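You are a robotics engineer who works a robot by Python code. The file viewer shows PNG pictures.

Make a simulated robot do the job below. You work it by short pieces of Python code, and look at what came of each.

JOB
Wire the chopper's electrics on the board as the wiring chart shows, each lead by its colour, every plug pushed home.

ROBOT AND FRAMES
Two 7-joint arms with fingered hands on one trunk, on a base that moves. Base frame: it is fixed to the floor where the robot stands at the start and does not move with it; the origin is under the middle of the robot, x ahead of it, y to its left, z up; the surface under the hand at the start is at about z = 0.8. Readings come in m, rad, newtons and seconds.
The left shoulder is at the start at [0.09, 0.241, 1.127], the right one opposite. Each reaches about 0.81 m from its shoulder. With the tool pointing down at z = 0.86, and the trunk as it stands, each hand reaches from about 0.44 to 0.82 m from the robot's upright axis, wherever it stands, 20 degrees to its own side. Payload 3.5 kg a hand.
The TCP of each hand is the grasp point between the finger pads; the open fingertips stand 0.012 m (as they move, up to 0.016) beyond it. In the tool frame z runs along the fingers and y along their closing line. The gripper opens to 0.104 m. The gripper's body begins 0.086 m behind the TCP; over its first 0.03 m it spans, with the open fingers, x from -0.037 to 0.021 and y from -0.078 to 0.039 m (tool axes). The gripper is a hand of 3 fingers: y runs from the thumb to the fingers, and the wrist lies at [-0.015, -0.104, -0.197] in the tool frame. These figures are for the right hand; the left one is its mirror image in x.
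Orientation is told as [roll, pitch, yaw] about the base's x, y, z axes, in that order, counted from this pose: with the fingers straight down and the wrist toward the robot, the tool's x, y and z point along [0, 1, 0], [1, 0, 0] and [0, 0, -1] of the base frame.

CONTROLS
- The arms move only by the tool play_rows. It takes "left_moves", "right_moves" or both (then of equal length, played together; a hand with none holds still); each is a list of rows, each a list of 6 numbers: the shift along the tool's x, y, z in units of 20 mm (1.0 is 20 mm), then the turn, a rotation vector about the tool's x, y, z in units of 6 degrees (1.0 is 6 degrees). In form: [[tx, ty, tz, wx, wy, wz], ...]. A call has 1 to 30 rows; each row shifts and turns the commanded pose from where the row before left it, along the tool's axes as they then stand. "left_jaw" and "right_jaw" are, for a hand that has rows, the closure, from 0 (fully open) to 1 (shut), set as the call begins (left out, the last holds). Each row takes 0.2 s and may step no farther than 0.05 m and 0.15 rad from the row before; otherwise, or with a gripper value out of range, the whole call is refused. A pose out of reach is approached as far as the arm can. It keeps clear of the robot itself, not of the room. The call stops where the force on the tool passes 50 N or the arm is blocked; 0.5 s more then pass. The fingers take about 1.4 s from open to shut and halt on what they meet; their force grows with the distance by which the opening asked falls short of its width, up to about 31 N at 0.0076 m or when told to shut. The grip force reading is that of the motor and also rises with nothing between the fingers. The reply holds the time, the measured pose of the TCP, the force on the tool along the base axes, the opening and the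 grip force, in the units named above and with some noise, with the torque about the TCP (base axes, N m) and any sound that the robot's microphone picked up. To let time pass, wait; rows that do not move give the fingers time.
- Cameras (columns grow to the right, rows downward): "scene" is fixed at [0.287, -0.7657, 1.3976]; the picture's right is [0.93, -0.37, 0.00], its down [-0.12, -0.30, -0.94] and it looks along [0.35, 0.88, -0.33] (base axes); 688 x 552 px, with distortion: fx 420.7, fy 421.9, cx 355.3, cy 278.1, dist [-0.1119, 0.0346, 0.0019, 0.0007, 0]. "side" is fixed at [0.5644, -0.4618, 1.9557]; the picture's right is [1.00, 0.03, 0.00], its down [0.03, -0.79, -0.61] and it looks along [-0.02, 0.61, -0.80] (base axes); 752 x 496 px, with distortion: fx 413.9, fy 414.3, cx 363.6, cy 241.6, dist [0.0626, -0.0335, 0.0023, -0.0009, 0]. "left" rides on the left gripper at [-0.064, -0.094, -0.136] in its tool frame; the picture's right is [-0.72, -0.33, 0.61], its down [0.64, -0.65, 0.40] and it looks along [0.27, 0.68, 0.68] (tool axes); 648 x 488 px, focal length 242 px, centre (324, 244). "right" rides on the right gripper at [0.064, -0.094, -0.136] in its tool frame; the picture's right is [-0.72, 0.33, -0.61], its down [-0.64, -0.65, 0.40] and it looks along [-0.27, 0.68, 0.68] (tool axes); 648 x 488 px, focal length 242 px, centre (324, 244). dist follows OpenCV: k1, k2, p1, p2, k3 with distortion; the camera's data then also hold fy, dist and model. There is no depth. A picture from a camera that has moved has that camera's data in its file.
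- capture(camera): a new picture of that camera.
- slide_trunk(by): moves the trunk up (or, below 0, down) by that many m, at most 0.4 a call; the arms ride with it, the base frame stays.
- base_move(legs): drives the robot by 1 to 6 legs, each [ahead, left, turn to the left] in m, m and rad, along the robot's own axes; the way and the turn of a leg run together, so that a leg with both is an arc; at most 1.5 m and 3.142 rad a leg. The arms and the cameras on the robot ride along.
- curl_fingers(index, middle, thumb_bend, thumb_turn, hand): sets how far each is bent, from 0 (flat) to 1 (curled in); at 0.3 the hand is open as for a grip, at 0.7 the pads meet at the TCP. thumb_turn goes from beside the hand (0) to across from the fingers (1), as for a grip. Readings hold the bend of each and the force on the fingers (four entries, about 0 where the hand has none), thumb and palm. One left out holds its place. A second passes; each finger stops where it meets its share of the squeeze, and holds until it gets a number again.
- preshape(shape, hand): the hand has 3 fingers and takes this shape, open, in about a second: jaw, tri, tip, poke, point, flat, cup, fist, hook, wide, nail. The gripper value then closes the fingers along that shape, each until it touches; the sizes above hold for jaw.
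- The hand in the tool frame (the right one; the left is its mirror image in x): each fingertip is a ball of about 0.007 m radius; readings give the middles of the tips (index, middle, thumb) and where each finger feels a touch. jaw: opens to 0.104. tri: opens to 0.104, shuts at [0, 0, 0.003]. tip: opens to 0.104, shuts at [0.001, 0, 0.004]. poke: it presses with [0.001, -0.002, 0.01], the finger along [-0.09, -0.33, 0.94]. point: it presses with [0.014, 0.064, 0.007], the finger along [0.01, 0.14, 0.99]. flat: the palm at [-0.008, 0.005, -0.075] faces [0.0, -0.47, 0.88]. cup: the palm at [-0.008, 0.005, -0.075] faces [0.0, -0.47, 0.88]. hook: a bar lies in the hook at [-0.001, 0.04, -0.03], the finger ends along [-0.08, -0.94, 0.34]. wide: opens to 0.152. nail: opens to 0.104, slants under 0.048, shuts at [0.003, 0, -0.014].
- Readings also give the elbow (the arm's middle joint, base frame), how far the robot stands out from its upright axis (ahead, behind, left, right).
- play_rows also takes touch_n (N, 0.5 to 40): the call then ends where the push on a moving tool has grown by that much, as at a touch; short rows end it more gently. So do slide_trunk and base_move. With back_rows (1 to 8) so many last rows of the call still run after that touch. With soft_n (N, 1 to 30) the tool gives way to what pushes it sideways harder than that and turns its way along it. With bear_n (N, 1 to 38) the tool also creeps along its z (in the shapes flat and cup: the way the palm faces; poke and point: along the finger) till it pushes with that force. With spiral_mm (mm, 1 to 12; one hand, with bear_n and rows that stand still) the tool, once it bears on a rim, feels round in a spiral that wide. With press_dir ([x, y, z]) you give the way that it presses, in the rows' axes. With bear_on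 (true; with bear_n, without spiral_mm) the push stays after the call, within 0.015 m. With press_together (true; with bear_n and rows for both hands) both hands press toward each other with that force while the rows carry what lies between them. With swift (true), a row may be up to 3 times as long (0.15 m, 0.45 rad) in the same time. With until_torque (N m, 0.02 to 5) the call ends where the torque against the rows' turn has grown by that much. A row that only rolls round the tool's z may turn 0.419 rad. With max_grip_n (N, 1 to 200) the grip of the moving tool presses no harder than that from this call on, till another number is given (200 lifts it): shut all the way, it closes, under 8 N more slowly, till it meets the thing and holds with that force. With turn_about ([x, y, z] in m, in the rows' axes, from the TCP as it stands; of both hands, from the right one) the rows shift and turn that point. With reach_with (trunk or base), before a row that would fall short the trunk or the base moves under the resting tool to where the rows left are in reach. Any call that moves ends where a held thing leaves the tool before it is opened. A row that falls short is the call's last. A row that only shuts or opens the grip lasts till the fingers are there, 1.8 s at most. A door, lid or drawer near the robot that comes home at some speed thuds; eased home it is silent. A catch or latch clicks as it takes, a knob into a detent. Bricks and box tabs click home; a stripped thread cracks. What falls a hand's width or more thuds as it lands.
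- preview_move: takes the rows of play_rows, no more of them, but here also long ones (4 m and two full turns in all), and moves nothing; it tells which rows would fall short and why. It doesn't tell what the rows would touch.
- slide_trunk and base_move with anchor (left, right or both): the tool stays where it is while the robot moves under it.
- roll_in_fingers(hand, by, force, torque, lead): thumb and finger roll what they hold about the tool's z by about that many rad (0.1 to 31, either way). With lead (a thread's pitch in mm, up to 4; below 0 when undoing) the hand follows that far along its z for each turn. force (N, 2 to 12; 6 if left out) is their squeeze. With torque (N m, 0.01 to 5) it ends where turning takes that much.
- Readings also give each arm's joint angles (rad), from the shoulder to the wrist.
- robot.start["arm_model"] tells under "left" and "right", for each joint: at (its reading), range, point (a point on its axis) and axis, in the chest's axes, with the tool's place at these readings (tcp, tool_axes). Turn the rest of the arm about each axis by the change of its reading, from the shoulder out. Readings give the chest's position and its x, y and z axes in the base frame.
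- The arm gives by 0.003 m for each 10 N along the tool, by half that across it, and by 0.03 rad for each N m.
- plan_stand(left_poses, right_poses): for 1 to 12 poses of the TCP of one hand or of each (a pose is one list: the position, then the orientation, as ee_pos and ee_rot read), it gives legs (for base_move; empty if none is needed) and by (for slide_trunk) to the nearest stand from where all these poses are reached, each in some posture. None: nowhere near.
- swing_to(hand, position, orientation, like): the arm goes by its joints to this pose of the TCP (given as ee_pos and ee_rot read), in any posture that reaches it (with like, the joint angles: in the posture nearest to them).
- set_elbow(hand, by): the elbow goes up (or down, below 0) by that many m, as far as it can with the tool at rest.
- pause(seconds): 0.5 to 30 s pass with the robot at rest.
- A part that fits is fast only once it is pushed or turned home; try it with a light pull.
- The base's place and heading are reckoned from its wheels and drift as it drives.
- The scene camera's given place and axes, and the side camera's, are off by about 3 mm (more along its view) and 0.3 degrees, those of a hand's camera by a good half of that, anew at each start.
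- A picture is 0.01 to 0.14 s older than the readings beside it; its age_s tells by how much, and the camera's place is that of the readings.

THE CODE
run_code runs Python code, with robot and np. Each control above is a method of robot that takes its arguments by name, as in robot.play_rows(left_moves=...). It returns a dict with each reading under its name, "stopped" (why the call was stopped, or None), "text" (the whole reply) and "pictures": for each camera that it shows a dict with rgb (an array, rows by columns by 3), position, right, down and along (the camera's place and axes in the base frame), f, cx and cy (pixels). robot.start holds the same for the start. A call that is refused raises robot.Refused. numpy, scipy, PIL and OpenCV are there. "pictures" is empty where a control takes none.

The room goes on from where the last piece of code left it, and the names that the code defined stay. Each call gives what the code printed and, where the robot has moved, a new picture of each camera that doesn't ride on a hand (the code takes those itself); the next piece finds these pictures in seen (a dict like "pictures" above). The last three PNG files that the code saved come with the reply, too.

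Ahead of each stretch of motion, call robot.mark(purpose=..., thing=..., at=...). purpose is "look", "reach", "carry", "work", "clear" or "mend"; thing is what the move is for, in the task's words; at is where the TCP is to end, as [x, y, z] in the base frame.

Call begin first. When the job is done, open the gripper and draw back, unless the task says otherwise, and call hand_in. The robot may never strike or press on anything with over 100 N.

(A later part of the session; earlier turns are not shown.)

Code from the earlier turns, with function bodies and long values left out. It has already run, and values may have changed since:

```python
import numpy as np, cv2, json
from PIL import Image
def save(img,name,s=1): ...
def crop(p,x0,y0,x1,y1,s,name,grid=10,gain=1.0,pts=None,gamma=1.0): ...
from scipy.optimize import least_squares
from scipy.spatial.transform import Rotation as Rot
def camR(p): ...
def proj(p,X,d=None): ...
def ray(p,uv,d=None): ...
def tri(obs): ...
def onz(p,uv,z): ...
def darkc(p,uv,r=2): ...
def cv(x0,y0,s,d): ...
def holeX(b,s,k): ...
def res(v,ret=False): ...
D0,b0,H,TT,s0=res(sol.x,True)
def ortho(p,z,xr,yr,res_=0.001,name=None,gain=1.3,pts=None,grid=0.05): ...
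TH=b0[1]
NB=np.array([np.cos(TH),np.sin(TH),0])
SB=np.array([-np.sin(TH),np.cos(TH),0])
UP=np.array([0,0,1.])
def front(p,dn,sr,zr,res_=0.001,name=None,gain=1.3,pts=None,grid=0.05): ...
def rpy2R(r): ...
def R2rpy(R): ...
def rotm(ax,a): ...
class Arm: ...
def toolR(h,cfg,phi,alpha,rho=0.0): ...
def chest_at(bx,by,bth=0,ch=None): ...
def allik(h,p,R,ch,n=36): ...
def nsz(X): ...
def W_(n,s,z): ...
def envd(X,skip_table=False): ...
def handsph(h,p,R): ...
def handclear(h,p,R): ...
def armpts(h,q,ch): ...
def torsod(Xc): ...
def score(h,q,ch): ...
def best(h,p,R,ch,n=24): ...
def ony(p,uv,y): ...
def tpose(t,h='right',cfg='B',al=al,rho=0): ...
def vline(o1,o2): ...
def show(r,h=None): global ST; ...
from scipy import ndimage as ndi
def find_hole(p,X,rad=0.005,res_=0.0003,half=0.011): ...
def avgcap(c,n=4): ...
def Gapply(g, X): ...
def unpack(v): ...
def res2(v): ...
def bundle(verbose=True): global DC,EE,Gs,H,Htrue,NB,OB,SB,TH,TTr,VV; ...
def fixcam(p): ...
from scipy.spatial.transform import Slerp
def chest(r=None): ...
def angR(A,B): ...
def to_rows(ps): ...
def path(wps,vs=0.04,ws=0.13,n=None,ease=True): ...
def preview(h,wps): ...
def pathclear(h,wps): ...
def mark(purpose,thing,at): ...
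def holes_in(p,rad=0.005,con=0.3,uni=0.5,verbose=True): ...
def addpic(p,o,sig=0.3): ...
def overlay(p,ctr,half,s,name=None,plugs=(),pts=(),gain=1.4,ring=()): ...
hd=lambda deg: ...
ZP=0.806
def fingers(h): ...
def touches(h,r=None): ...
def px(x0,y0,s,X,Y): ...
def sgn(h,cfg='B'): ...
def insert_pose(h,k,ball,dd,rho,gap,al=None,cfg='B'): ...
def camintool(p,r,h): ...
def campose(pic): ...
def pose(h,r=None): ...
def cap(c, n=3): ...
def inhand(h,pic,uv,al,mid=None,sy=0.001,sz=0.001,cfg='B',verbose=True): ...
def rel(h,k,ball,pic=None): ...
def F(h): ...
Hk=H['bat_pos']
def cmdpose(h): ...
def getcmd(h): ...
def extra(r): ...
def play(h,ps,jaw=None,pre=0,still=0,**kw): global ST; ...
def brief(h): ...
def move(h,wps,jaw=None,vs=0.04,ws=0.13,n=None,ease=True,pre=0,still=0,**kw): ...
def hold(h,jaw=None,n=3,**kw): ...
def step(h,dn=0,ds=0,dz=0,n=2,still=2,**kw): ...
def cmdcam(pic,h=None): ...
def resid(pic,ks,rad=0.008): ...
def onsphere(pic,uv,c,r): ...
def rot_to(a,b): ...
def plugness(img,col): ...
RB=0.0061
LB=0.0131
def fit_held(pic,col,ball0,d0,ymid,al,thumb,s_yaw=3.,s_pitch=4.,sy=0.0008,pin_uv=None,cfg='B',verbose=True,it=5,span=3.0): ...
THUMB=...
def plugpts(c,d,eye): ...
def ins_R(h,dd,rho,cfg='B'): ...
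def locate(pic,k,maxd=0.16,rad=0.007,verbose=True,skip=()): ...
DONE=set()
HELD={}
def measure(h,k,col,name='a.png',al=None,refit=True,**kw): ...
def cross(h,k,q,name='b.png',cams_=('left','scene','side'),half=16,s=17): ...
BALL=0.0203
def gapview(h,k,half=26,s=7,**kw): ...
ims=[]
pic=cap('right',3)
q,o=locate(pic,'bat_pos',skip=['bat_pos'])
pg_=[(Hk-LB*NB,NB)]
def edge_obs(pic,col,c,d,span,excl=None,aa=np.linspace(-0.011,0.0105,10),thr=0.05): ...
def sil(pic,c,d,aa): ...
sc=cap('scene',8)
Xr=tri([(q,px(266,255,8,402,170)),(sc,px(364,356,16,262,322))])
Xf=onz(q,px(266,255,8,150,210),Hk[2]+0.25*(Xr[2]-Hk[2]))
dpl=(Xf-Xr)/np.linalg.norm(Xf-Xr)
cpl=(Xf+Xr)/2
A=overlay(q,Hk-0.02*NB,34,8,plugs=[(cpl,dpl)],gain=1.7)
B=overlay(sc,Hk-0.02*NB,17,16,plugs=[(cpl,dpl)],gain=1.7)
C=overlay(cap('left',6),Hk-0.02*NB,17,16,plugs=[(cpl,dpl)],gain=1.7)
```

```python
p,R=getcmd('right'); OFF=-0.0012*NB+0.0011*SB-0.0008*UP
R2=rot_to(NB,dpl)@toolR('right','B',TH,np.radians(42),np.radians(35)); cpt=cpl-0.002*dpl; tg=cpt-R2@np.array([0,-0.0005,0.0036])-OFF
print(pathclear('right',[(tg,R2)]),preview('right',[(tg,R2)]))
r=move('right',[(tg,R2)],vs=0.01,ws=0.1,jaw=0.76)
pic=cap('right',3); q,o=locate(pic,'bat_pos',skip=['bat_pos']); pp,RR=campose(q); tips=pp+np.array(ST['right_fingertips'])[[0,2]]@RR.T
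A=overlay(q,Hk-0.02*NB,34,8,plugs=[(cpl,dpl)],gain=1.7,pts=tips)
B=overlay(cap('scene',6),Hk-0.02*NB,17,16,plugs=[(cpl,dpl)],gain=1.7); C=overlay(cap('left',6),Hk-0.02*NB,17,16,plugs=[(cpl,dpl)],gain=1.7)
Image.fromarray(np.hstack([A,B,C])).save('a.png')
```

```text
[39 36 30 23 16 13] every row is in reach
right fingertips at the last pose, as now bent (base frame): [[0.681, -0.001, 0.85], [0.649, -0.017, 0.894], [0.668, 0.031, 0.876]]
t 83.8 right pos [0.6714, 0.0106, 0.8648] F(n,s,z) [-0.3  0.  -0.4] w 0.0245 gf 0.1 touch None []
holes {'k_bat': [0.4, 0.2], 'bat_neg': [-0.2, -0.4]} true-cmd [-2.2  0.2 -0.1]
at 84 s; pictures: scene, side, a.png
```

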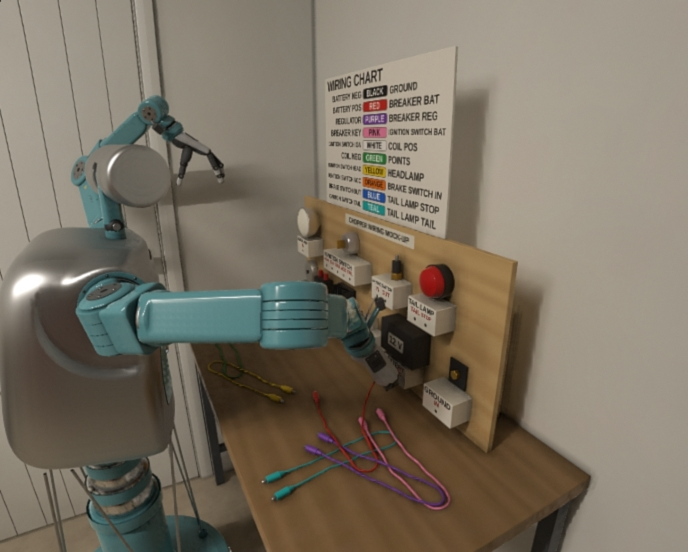

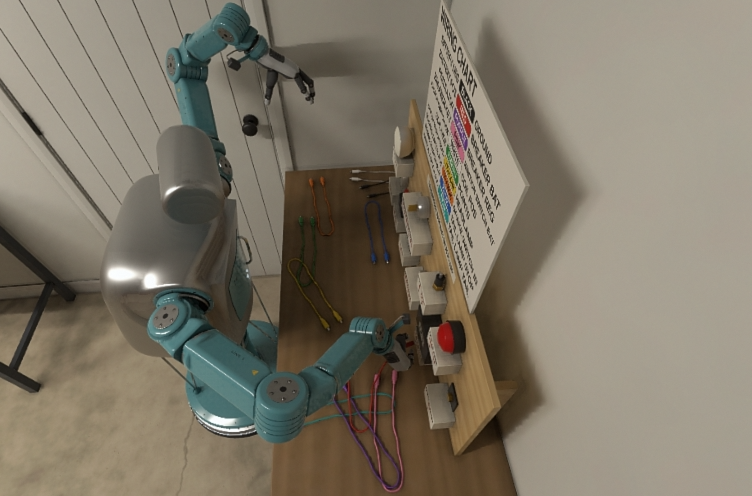

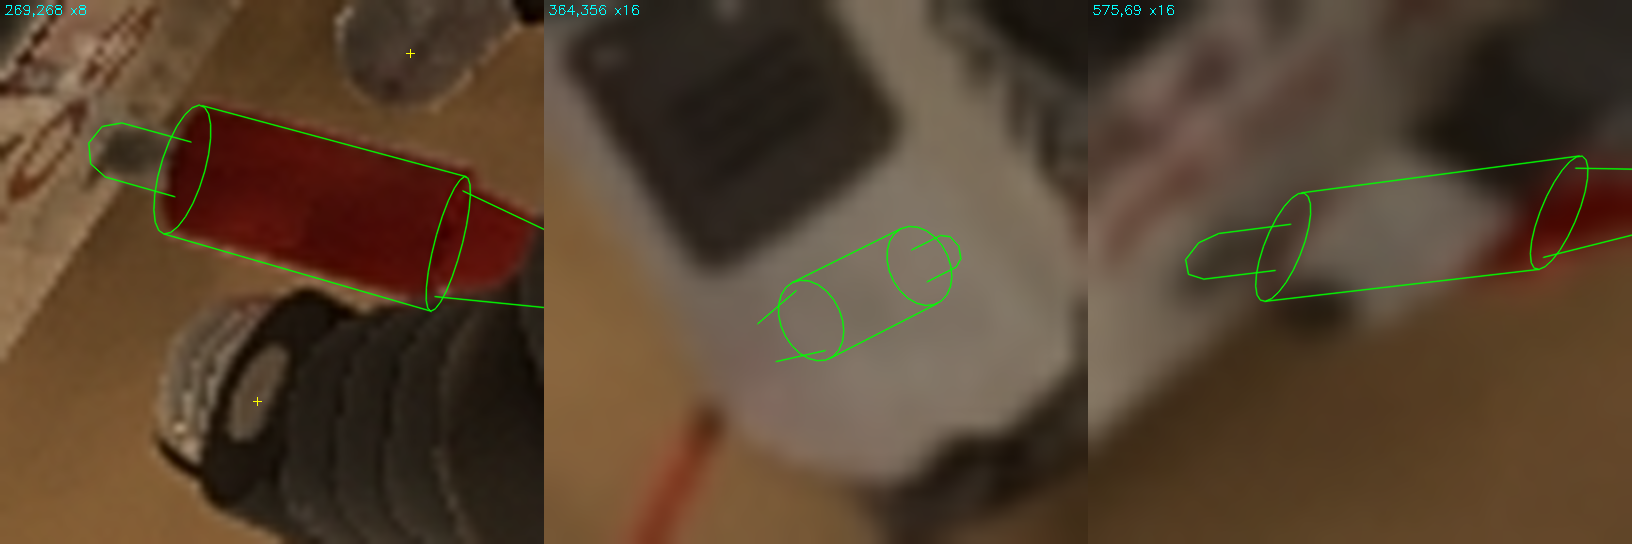

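```python
r=step('right',0.001,0.0004,-0.0009,n=1,still=3,jaw=1.0,max_grip_n=10)
pic=cap('right',3); q,o=locate(pic,'bat_pos',skip=['bat_pos']); pp,RR=campose(q)
b0_=RR.T@(cpl+BALL*dpl-pp); d0_=RR.T@dpl; tc=touches('right'); ym=(tc[0][1]+tc[2][1])/2
print('prior ball',(b0_*1e3).round(1),d0_.round(3))
b,d,obs=fit_held(q,'red',b0_,d0_,ym,np.radians(42),THUMB['right'],s_pitch=4,s_yaw=4)
print('ball-hole',((nsz(pp+RR@b)-nsz(Hk))*1e3).round(1))
A=overlay(q,Hk-0.02*NB,34,8,plugs=[(pp+RR@(b-BALL*d),RR@d)],gain=1.7)
# the nose is in the hole: take the depth from that
t,v=ray(q,proj(q,pp+RR@b)[0]); bw=t+v*((Hk-t)@v); bT=RR.T@(bw-pp); print('ball by hole',(bT*1e3).round(1))
b=(b+2*bT)/3; HELD['right']=(b,d)
Ri=ins_R('right',d,35); tg=Hk+0.0005*NB-Ri@b-OFF
p,R=getcmd('right'); Rm=Slerp([0,1],Rot.from_matrix([R,Ri]))(0.5).as_matrix(); pb0=p+R@b; pb1=tg+Ri@b; print('pivot shift',((pb1-pb0)@np.array([NB,SB,UP]).T*1e3).round(1))
r=move('right',[((pb0+pb1)/2-Rm@b,Rm),(tg,Ri)],vs=0.006,ws=0.08,still=2)
e,q,o=measure('right','bat_pos','red',name='b.png',al=np.radians(42),s_pitch=4,s_yaw=4)
Image.fromarray(A).save('a.png'); cross('right','bat_pos',q,'c.png')
```

```text
t 85.1 right pos [0.6737, 0.0107, 0.8632] F(n,s,z) [ 0.3 -0.6 -0.3] w 0.0074 gf 9.7 touch [[0.5, 3.4, 4.0], None, [0.3, -7.9, 2.7]] []
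holes {'k_bat': [-0.0, 0.1], 'bat_neg': [-0.2, -0.1]} true-cmd [-1.7 -0.3 -0.6]
prior ball [16.4 -1.8 18.5] [0.744 0.001 0.669]
ball [15.6 -2.9 15.8] yaw -2.2 pitch -1.1 lever 20.2 depth(u) -1.0 y -2.1 n 16 rms 0.26
ball-hole [[-1.9 -1.3  2.2]]
ball by hole [14.8 -1.5 18.1]
pivot shift [ 1.4 -0.3 -0.2]
t 87.2 right pos [0.6707, 0.0177, 0.8597] F(n,s,z) [-1.9 -0.9  0.2] w 0.006 gf 9.8 touch [[1.0, 5.5, 3.7], None, [-0.5, -8.2, 3.3]] []
holes {'bat_neg': [-0.1, -0.3]} true-cmd [-1.5  0.6 -1.2]
ball [14.6 -2.5 16.9] yaw -3.6 pitch -3.2 lever 20.2 depth(u) -1.7 y -1.2 n 16 rms 0.30
ball-hole [-0.4 -0.1 -0.1] axis s,z deg [ 2.2 -1. ]
at 87 s; pictures: scene, side, b.png, a.png, c.png
```

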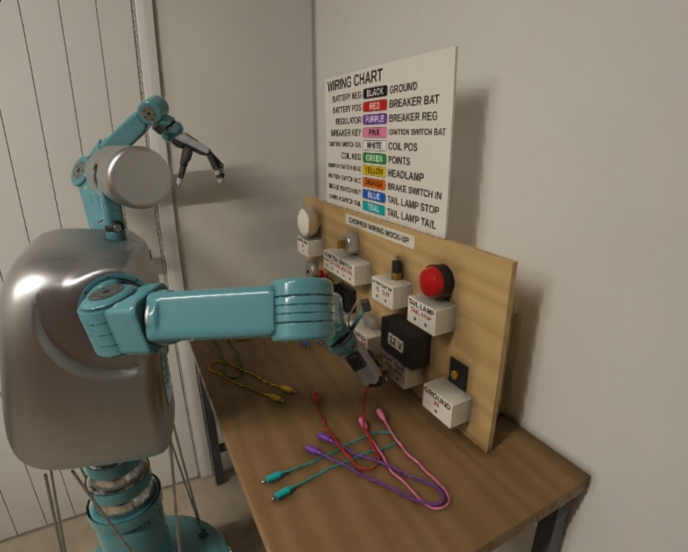

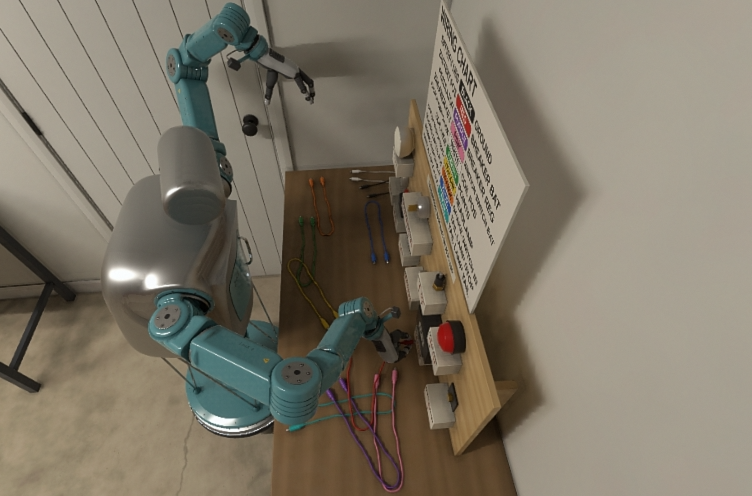

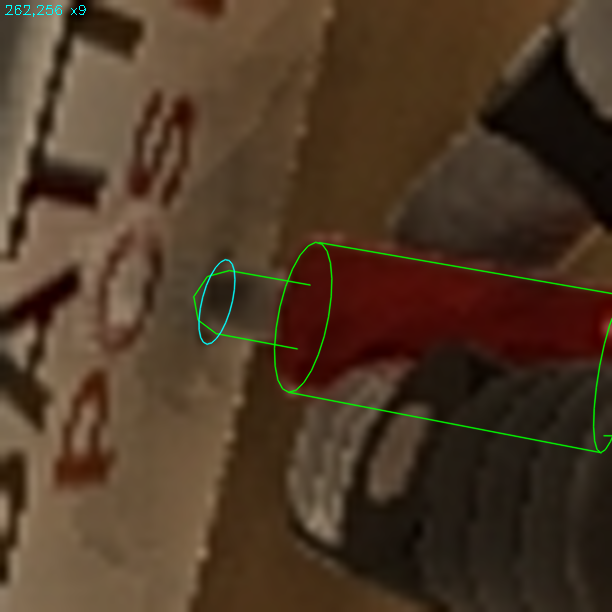

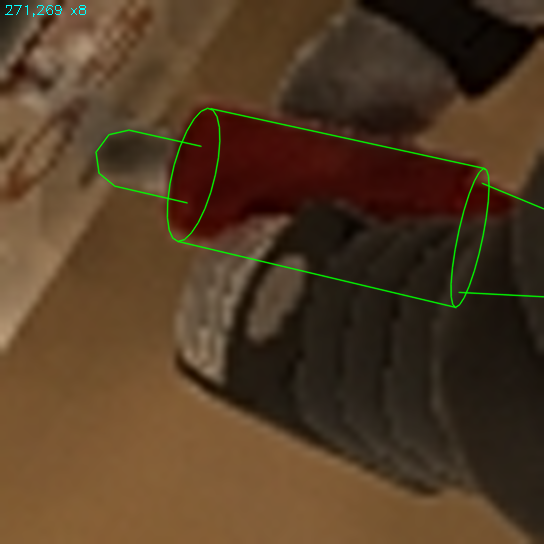

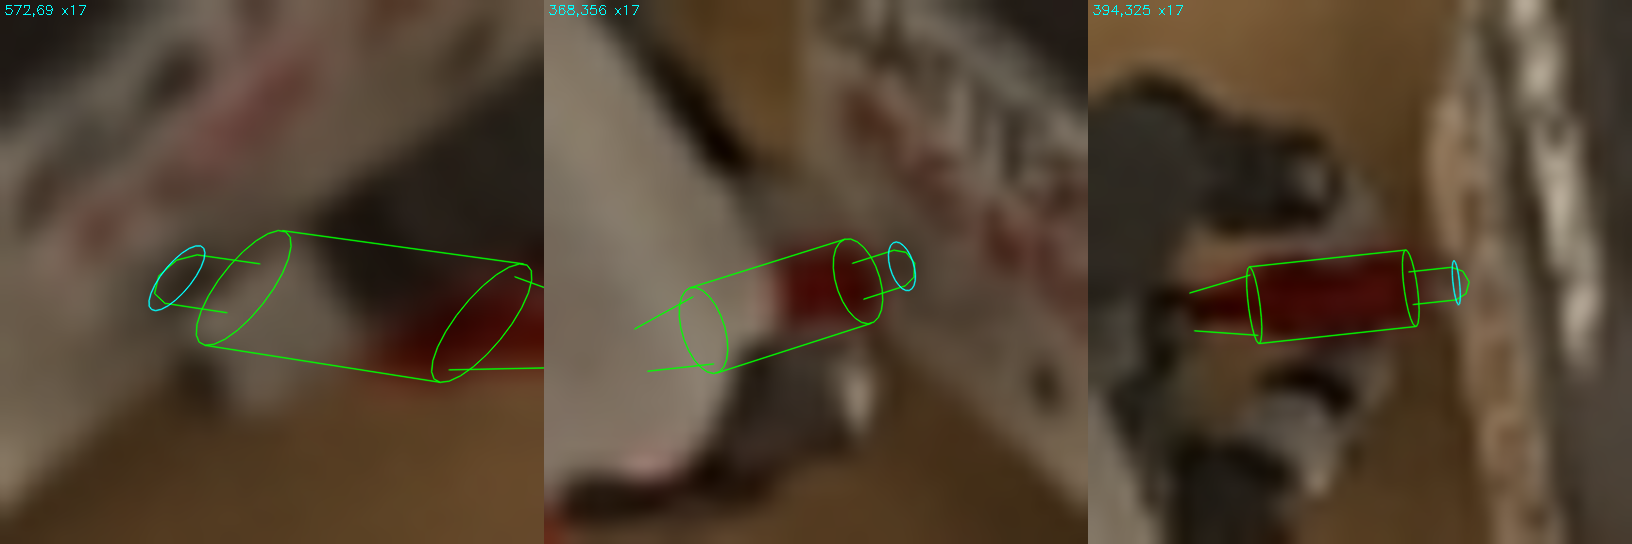

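```python
AE=np.radians(42); ims=[]
def probe(h,k,col,half=26,s=7,**kw):
    pic=cap(h,2); q,o=locate(pic,k,skip=[k],verbose=False); p,R=campose(q); b,d=HELD[h]; tc=touches(h)
    ym=(tc[0][1]+tc[2][1])/2 if tc and tc[0] is not None and tc[2] is not None else -0.001
    b,d,obs=fit_held(q,col,b,d,ym,AE,THUMB[h],verbose=False,s_pitch=5,s_yaw=5); HELD[h]=(b,d)
    e=(nsz(p+R@b)-nsz(H[k]))[0]; print('    gap %.1f'%((BALL-LB-e[0])*1e3),'ball s,z',(e[1:]*1e3).round(1),'axis',np.degrees((np.array([SB,UP])@R@d)).round(1),'inhand',(b*1e3).round(1))
    return overlay(q,H[k]-0.012*NB,half,s,plugs=[(p+R@(b-BALL*d),R@d)],ring=[H[k]],gain=1.8),e
for i in range(4):
    r=step('right',0.003,0.0008 if i==0 else 0,0,n=2,still=2,jaw=1.0,max_grip_n=15)
    a,e=probe('right','bat_pos','red'); ims.append(a)
    if F('right')[0]<-11 or touches('right') is None: break
Image.fromarray(np.hstack(ims)).save('a.png')
```

```text
t 88.1 right pos [0.6721, 0.0198, 0.8606] F(n,s,z) [-3.2 -0.8 -0.2] w 0.0048 gf 14.8 touch [[1.1, 5.6, 3.7], None, [0.7, -7.7, 2.8]] []
    gap 5.8 ball s,z [0.1 0.6] axis [1.7 1.2] inhand [15.4 -2.6 17.1]
t 89.0 right pos [0.674, 0.0195, 0.8607] F(n,s,z) [-7.6 -0.6  0.4] w 0.0048 gf 15.1 touch [[0.4, 5.3, 4.3], None, [0.4, -7.6, 3.3]] []
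    gap 5.0 ball s,z [-0.  -1.3] axis [ 2.8 -1.4] inhand [14.  -2.4 16.8]
t 89.9 right pos [0.6755, 0.019, 0.8598] F(n,s,z) [-8.3 -0.3 -0.8] w 0.0048 gf 15.3 touch [[1.1, 5.5, 4.7], None, [-1.2, -7.9, 2.6]] []
    gap 4.3 ball s,z [ 0.1 -1.1] axis [ 2.7 -0.8] inhand [13.7 -2.5 16.3]
t 90.8 right pos [0.6788, 0.0196, 0.861] F(n,s,z) [-7.8 -0.3 -0.4] w 0.0062 gf 15.3 touch [[1.9, 5.3, 4.0], None, [-0.4, -7.5, 2.2]] ['heard: snap']
    gap 0.5 ball s,z [-0.   0.9] axis [2.3 0.3] inhand [14.5 -2.5 15.7]
at 91 s; pictures: scene, side, a.png
```

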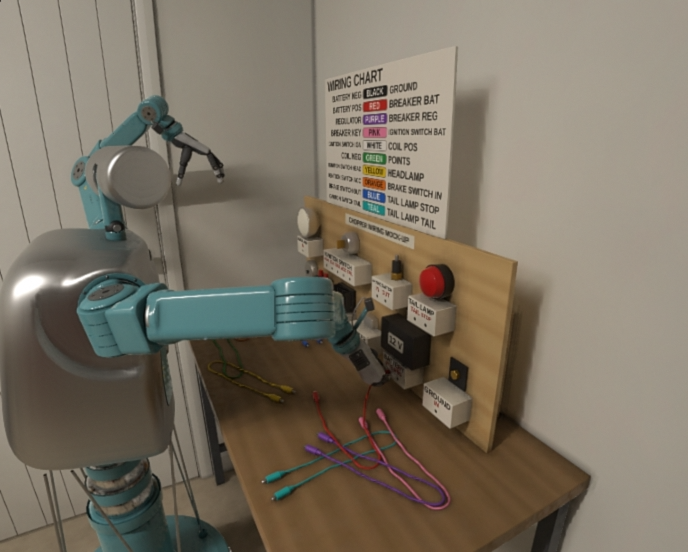

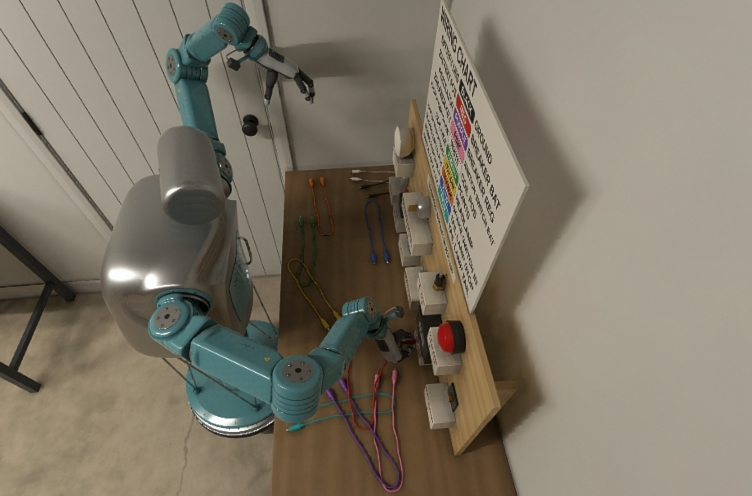

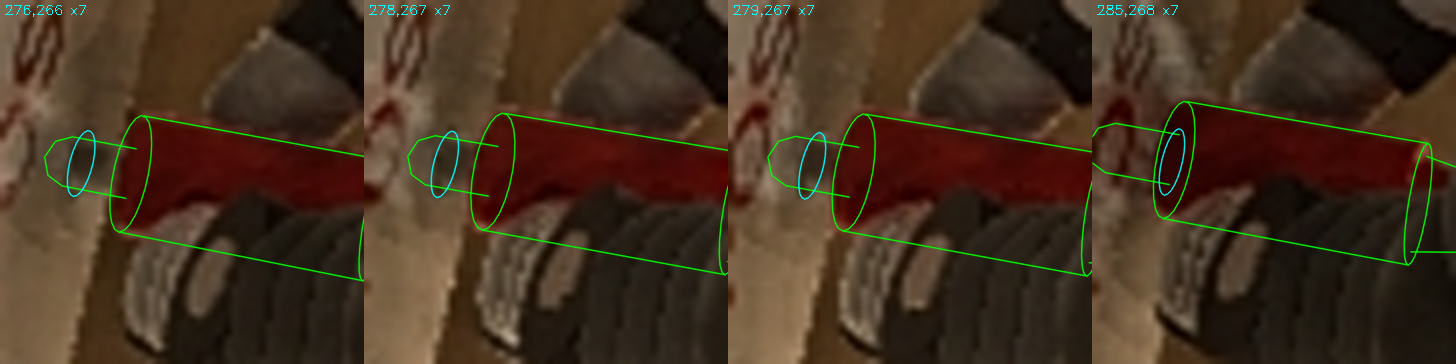

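```python
r=step('right',-0.009,n=3,still=2,jaw=1.0,max_grip_n=10)
a,e=probe('right','bat_pos','red'); Image.fromarray(a).save('a.png')
sd=cap('side',6); ortho(sd,ZP,(0.36,0.72),(-0.33,0.25),0.0006,'b.png',grid=0.05);
```

```text
t 91.9 right pos [0.6768, 0.0204, 0.8628] F(n,s,z) [ 3.5  1.1 -0.3] w 0.0053 gf 9.6 touch [[0.4, 4.5, 3.8], None, [2.3, -7.8, 2.8]] []
    gap -16.0 ball s,z [0.2 1.9] axis [ 2.  -1.4] inhand [28.5 -3.1 27.5]
at 92 s; pictures: scene, side, a.png, b.png
```

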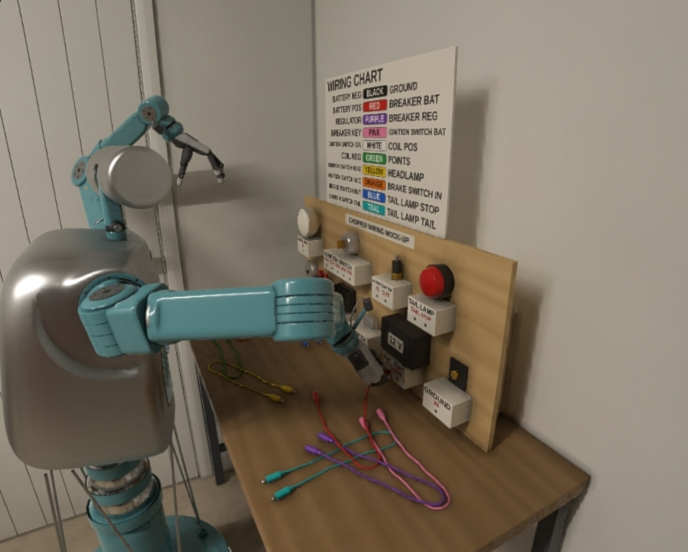

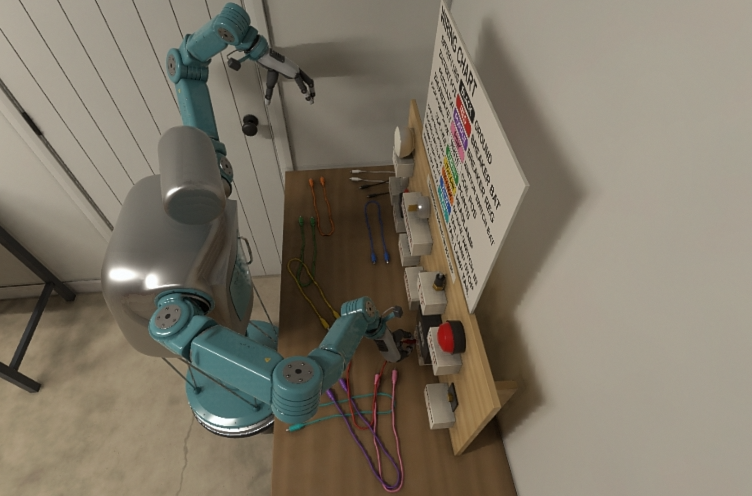

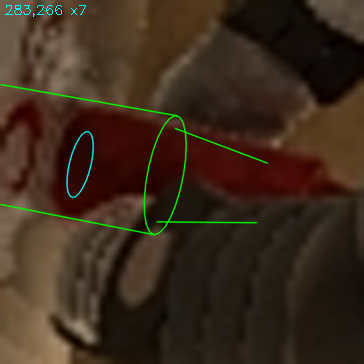

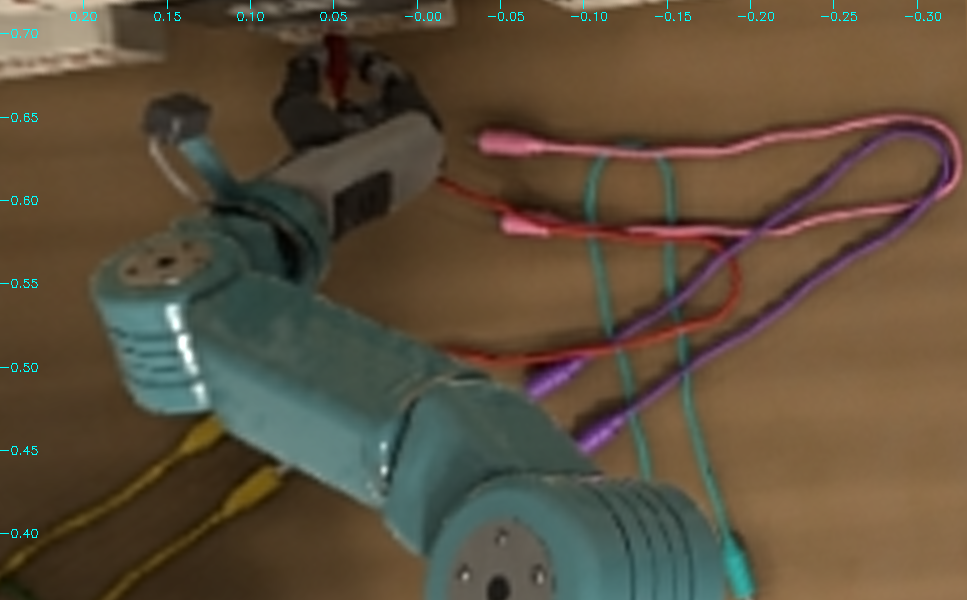

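```python
DONE.add('bat_pos')
pl=cap('left',5); pr=cap('right',3); sc=cap('scene',6)
A=[ortho(x,ZP,(0.40,0.66),(-0.10,0.18),0.0005,grid=0.02,gain=1.6) for x in(pl,pr,sc)]
Image.fromarray(np.hstack(A)).save('a.png')
```

```text
at 92 s; pictures: a.png
```

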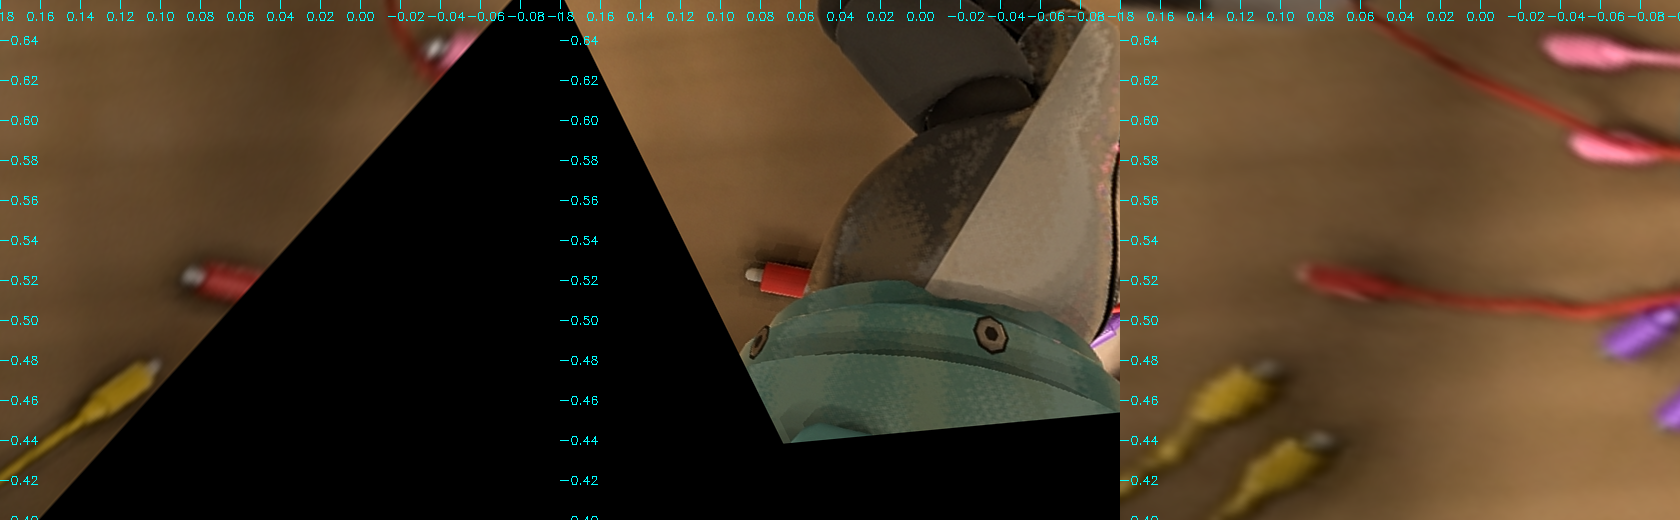

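```python
AL=np.radians(40); AE=AL; ZG=0.8078
OFFS={'right':-0.0010*NB+0.0007*SB-0.0008*UP,'left':np.zeros(3)}
def slerp(A,B,t): return Slerp([0,1],Rot.from_matrix([A,B]))(t).as_matrix()
def grasp_pose(h,c,phi,al=None,back=0.0025,cfg='B'):
    al=AL if al is None else al; R=toolR(h,cfg,np.radians(phi),al); d=hd(phi)
    p=np.r_[c[0],c[1],ZP]-back*d-R@np.array([0,-0.001,0.004]); p[2]=ZG; return p,R
def hover_pose(h,c,phi,al=None,cfg='B',dist=0.03):
    p,R=grasp_pose(h,c,phi,al,cfg=cfg); return p+np.array([0,0,0.008])-dist*R[:,2],R
def fit_table(pic,col,c,phi,excl=None,verbose=True,z=None,span=4.0):
    x=np.array([c[0],c[1],np.radians(phi)]); z=ZP if z is None else z; eye=np.array(pic['position']); img=pic['rgb'].astype(np.float32); pn=plugness(img,col) if isinstance(col,str) else col(img)
    def contour(x):
        c=np.r_[x[:2],z]; d=np.array([np.cos(x[2]),np.sin(x[2]),0]); v=c-eye; e=np.cross(d,v); e/=np.linalg.norm(e); f=np.cross(e,d); Pn=[];Nn=[]
        for sg in(1,-1):
            for a in np.linspace(-0.011,0.0105,12): Pn.append(c+a*d+sg*RB*e); Nn.append(sg*e)
        fs=f*np.sign(f@v)*np.sign(v@d+LB)
        for t in(-1.0,-0.85,-0.7,0.7,0.85,1.0): Pn.append(c+LB*d+RB*(np.sin(t)*e-np.cos(t)*fs)); Nn.append(d)
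        Pn=np.array(Pn);Nn=np.array(Nn); u=proj(pic,Pn); n=proj(pic,Pn+0.001*Nn)-u; return u,n/np.linalg.norm(n,axis=1)[:,None]
    x0=x.copy()
    for k in range(6):
        sp=span if k<3 else 3.0
        u,n=contour(x); ts=np.arange(-sp,sp+.01,0.25); obs=[];idx=[]
        for i in range(len(u)):
            if excl is not None and any(cv2.pointPolygonTest(excl.astype(np.float32),tuple(map(float,u[i]+t*n[i])),False)>=0 for t in(-1,0,1.5)): continue
            q=u[i]+ts[:,None]*n[i]; pp=ndi.map_coordinates(pn,[q[:,1],q[:,0]],order=1); lo,hi=pp[:3].mean(),pp[-3:].mean()
            if hi-lo<0.04: continue
            j=np.where((pp[:-1]<(lo+hi)/2)&(pp[1:]>=(lo+hi)/2))[0]
            if len(j): j=j[-1]; obs.append(u[i]+(ts[j]+0.25*((lo+hi)/2-pp[j])/(pp[j+1]-pp[j]))*n[i]); idx.append(i)
        if len(idx)<4: print('few edges'); break
        obs=np.array(obs); nn=n[idx]
        rr=lambda w:np.r_[(((contour(w[:3])[0][idx]-obs)*nn).sum(1)+w[3])/0.35,(w[:2]-x0[:2])/0.005,(w[2]-x0[2])/0.15,w[3]/0.3]
        so=least_squares(rr,np.r_[x,0],loss='soft_l1',x_scale=[1e-3,1e-3,.03,.3]); x=so.x[:3]
    if verbose and len(idx)>=4: print('plug',x[:2].round(4),'phi %.1f'%np.degrees(x[2]),'n',len(idx),'front',sum(i>=24 for i in idx),'rms %.2f'%(0.35*np.sqrt(np.mean(so.fun[:len(idx)]**2))))
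    return np.r_[x[:2],z],np.degrees(x[2])
THO={'right':np.array([(283,330),(284,315),(288,309),(298,305.5),(310,305),(325,304),(335,290),(345,270),(380,330),(330,360)])}; THO['left']=THO['right']*[-1,1]+[648,0]
def look_plug(h,col,c,phi,name='a.png',fit=True,**kw):
    pic=cap(h,3); q=cmdcam(pic)     # places are wanted in the frame of the commanded pose
    q['position']=q['position']+np.array([0,0,OFFS[h][2]])
    if fit: c,phi=fit_table(q,col,c,phi,THO[h],**kw)
    overlay(q,np.r_[c[:2],ZP],60,6,name,plugs=[(np.r_[c[:2],ZP],hd(phi))],gain=1.6); return np.r_[c[:2],ZP],phi,q
def release_to(h,wps,jaw=0.78,up=0.035,vs=0.035,ws=0.13):
    p,R=getcmd(h); w=[(p-up*R[:,2],R)]+wps
    print('clear',pathclear(h,w)); pv=preview(h,w).split('\n')[0]
    if 'every row' not in pv: print(pv); return None
    return move(h,w,jaw=jaw,pre=1,vs=vs,ws=ws,max_grip_n=10)
def pathclear(h,wps):
    ps=path([getcmd(h)]+wps); return np.round([handclear(h,p,R)*1e3 for p,R in ps]).astype(int)
def preview(h,wps):
    ps=path([getcmd(h)]+wps,vs=0.05,ws=0.15,ease=False)
    if len(ps)>31: ps=path([getcmd(h)]+wps,n=30,ease=False)
    return robot.preview_move(**{h+'_moves':to_rows(ps)})['text']
c=np.array([0.520,0.066,ZP]); phi=81
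hv=hover_pose('right',c,phi); p,R=getcmd('right')
mark('reach','second plug of the red lead',grasp_pose('right',c,phi)[0])
r=release_to('right',[(np.array([0.58,0.02,0.885]),slerp(R,hv[1],0.5)),hv],jaw=0.76)
c,phi,q=look_plug('right','red',c,phi); save(q['rgb']*1.0,'b.png',1.3)
```

```text
clear [27 37 55 66 74 81 85 87 88 86 82 74 65 58 54]
t 96.3 right pos [0.5153, 0.0411, 0.8403] F(n,s,z) [-0.3 -1.2  0. ] w 0.0263 gf 0.1 touch None []
plug [0.52   0.0683] phi 79.6 n 22 front 6 rms 0.23
at 96 s; pictures: scene, side, a.png, b.png
```

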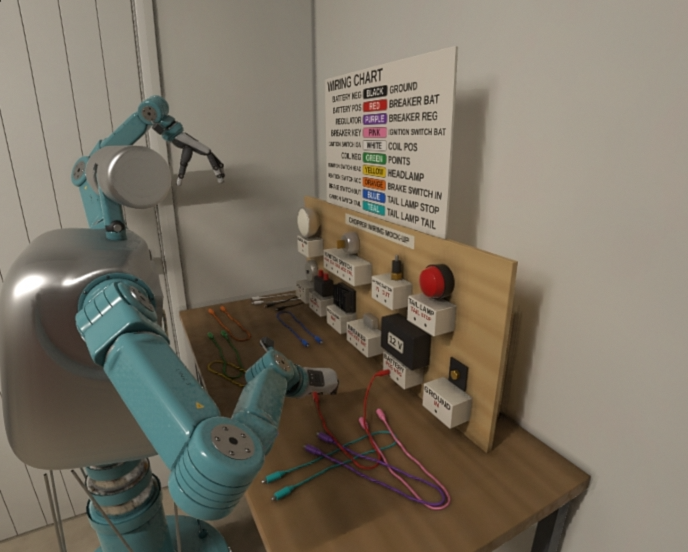

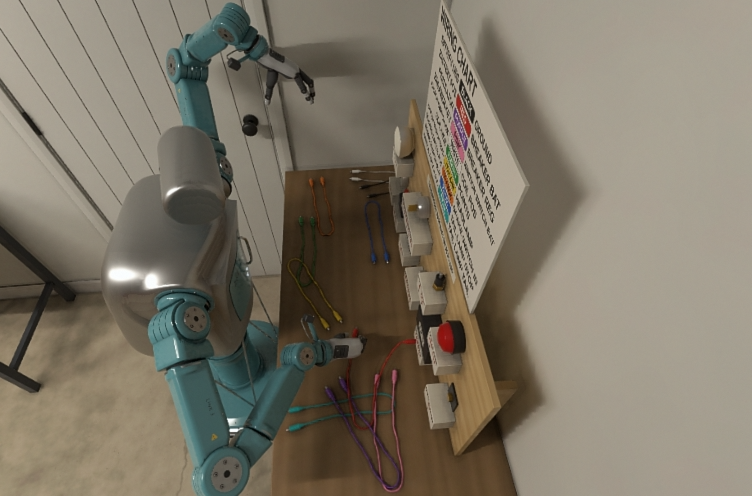

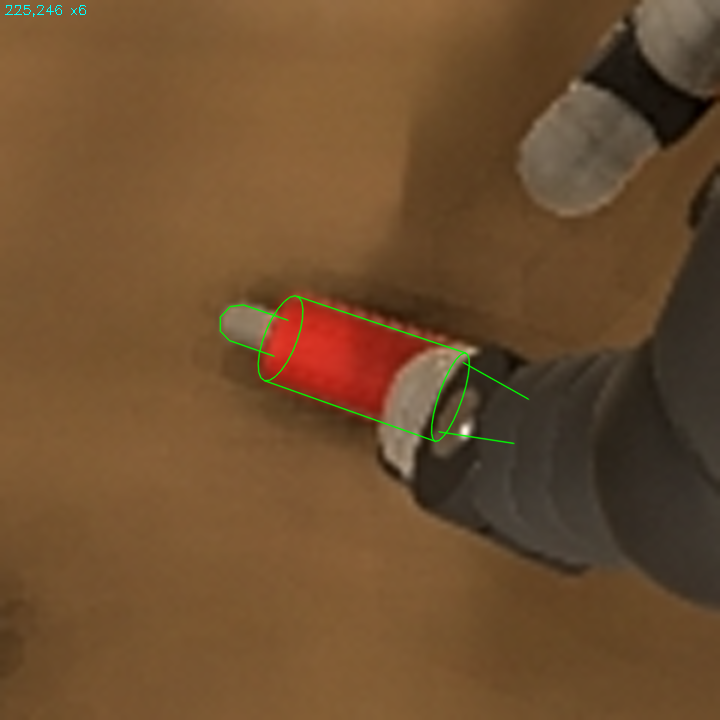

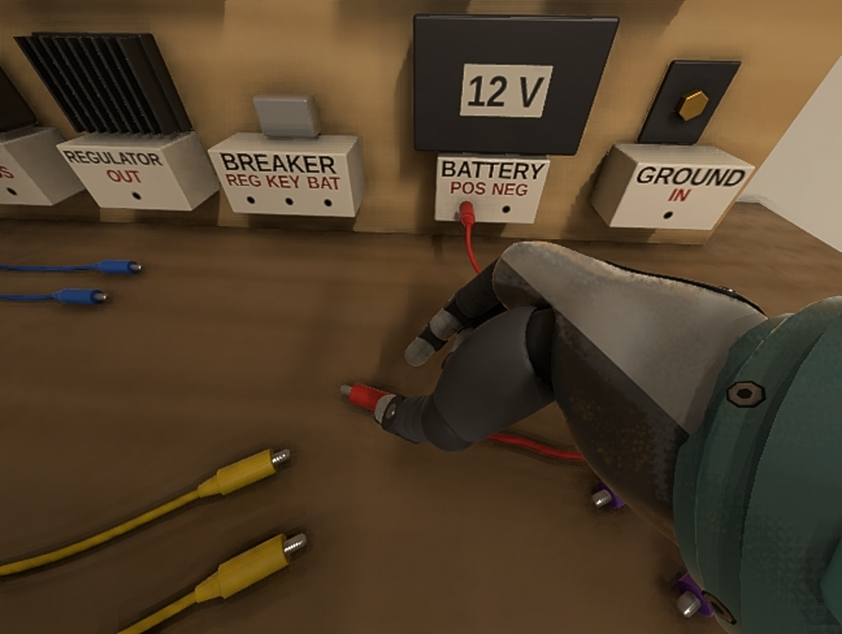

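```python
def grab(h,c,phi,al=None,cfg='B',dz=0.0,back=0.0025):
    p,R=grasp_pose(h,c,phi,al,back,cfg); p=p+[0,0,dz]
    r=move(h,[(p+[0,0,0.011],R),(p,R)],vs=0.012,still=0)
    print('   forces',ST[h+'_finger forces'])
    r=hold(h,1.0,3,max_grip_n=10); print('   forces',ST[h+'_finger forces'],'tips',ST[h+'_fingertips'])
    al=AL if al is None else al; s=sgn(h,cfg); d=np.array([s*np.cos(al),0,np.sin(al)])
    HELD[h]=(np.array([0,-0.002,0.0045])+(BALL+0.001)*d,d); return r
r=grab('right',c,phi)
p,R=getcmd('right')
mark('carry','second plug of the red lead',H['k_bat']-0.03*NB)
b,d=HELD['right']; Ri=ins_R('right',d,35); tg=H['k_bat']-0.012*NB-Ri@b-OFFS['right']
w=[(p+[0,0,0.028],R),(np.array([0.585,0.125,0.868]),slerp(R,Ri,0.6)),(tg,Ri)]
print(pathclear('right',w),preview('right',w))
pic=cap('right',2); overlay(pic,np.r_[c[:2],ZP],36,9,'a.png',plugs=[(np.r_[c[:2],ZP],hd(phi))],gain=1.6);
```

```text
t 97.8 right pos [0.5203, 0.0635, 0.8125] F(n,s,z) [-0.7 -0.2  5.4] w 0.0267 gf 0.1 touch [[-4.9, 20.1, 10.4], None, [-4.2, -22.0, 10.9]] []
   forces [2.9, 0.0, 0.0, 0.1, 3.3, 0.0]
t 98.9 right pos [0.5208, 0.0631, 0.8129] F(n,s,z) [ 0.6 -0.5  7.7] w 0.0013 gf 5.4 touch [[-1.9, 9.8, 9.7], None, [-2.0, -11.6, 8.3]] []
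   forces [6.6, 0.0, 0.0, 0.0, 4.7, 0.0] tips [[0.0011, 0.0109, 0.0054], [-0.008, -0.0022, -0.0475], [0.0006, -0.0133, 0.0044]]
[23 37 54 61 65 68 70 70 69 68 66 63 56 49 45] right hand would fall short: row 3, 4, 5 (row 3: joint 5 at its end (1 is at the shoulder); short by 0.015 m and 0.122 rad; another posture of the arm reaches the last pose; with reach_with the robot looks for a place from which the rows are in reach)
right fingertips at the last pose, as now bent (base frame): [[0.648, 0.136, 0.852], [0.608, 0.123, 0.889], [0.645, 0.154, 0.867]]
at 99 s; pictures: scene, side, a.png
```

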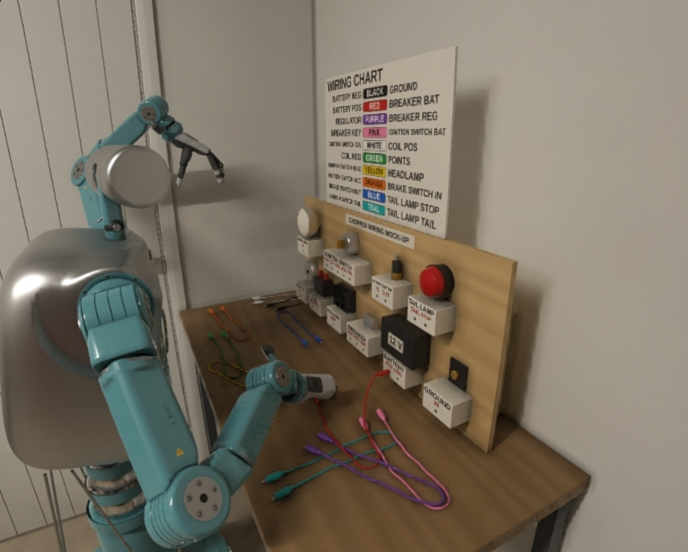

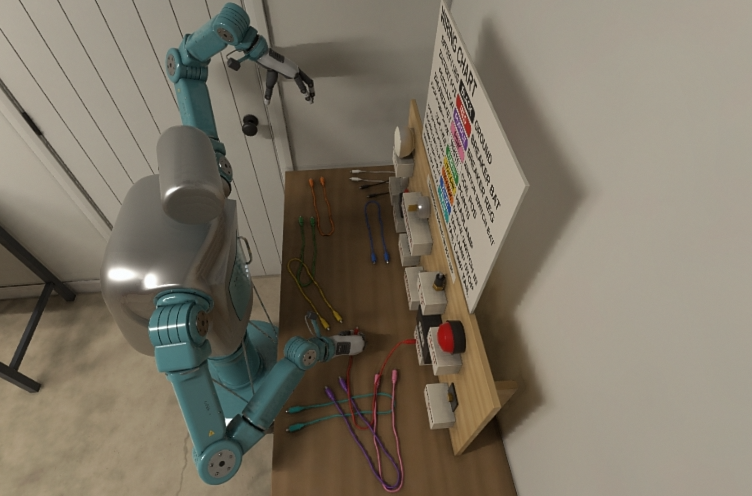

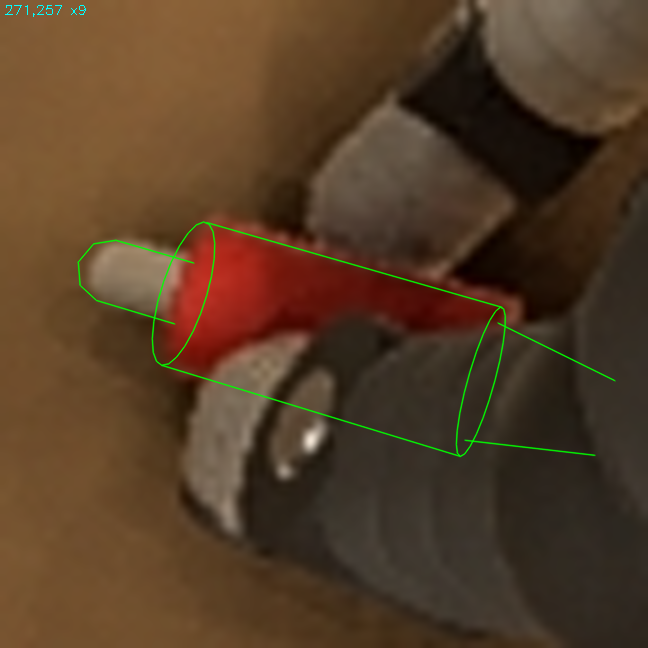

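```python
r=hold('right',1.0,3,max_grip_n=12); print('   forces',ST['right_finger forces'],'tips',ST['right_fingertips'],ST['right_joint angles'],ST['right_elbow'])
p,R=getcmd('right')
def blendR(h,phi0,rho1,d,tphi,trho,al=None):
    al=AL if al is None else al; s=1 if h=='right' else -1
    return toolR(h,'B',np.radians(phi0)+tphi*(TH-np.radians(phi0)),al,s*np.radians(rho1)*trho)
for tphi,trho in[(0.3,0.9),(0.2,0.8),(0.5,1.2)]:
    w=[(p+[0,0,0.022],R),(np.array([0.56,0.10,0.868]),blendR('right',phi,35,d,tphi,trho)),(tg,Ri)]
    print(tphi,trho,pathclear('right',w).min(),preview('right',w).split('\n')[0])
```

```text
t 100.0 right pos [0.5206, 0.0633, 0.812] F(n,s,z) [-0.3 -0.8  6.8] w 0.0053 gf 11.7 touch [[1.2, 3.9, 5.0], None, [0.3, -9.5, 5.7]] []
   forces [13.1, 0.1, 0.0, 0.0, 16.0, 0.1] tips [[0.0025, 0.0097, 0.0038], [-0.0084, -0.0036, -0.0557], [0.0023, -0.0122, 0.0028]] [0.316, 0.827, -0.597, 2.271, -2.852, 0.969, -1.6] [0.2306, -0.2808, 0.9192]
0.3 0.9 23 every row is in reach
0.2 0.8 23 every row is in reach
0.5 1.2 23 every row is in reach
at 100 s; pictures: scene, side
```

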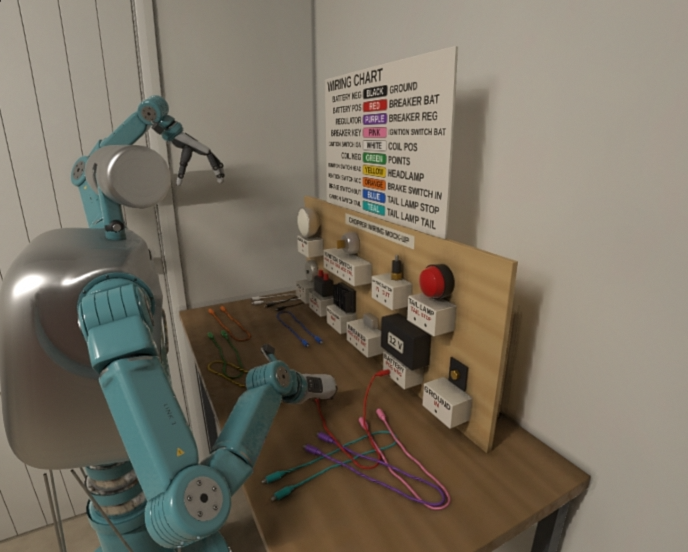

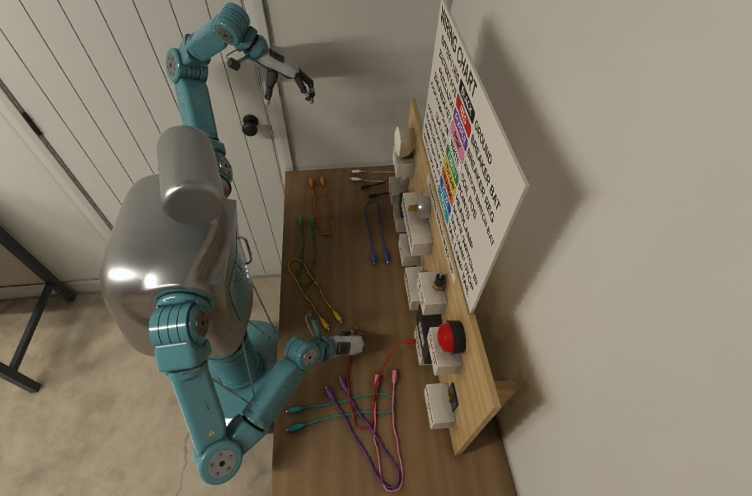

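```python
w=[(p+[0,0,0.022],R),(np.array([0.565,0.11,0.868]),blendR('right',phi,35,d,0.35,0.95)),(tg,Ri)]
print(preview('right',w).split('\n')[0])
r=move('right',w,jaw=1.0,max_grip_n=12,vs=0.025,ws=0.12); print(ST['right_joint angles'],ST['right_elbow'])
e,q,o=measure('right','k_bat','red',s_pitch=3,s_yaw=4); cross('right','k_bat',q)
```

```text
every row is in reach
t 103.6 right pos [0.6432, 0.1429, 0.8612] F(n,s,z) [-0.  -0.1 -1.1] w 0.0035 gf 5.6 touch [[-0.2, 4.1, 5.0], None, [0.2, -7.7, 5.4]] []
[1.068, 0.298, -1.0, 1.754, -2.786, 1.799, -0.185] [0.4025, -0.1132, 0.9541]
holes {'k_reg': [-0.0, 0.1], 'k_key': [0.0, 0.0], 'k_bat': [-0.0, -0.1]} true-cmd [-1.6  1.7 -1. ]
ball [15.4 -4.6 18.4] yaw -7.2 pitch -1.2 lever 21.9 depth(u) -3.7 y -1.9 n 16 rms 0.30
ball-hole [-13.2   3.5   0.7] axis s,z deg [6.4 3.1]
at 106 s; pictures: scene, side, a.png, b.png
```

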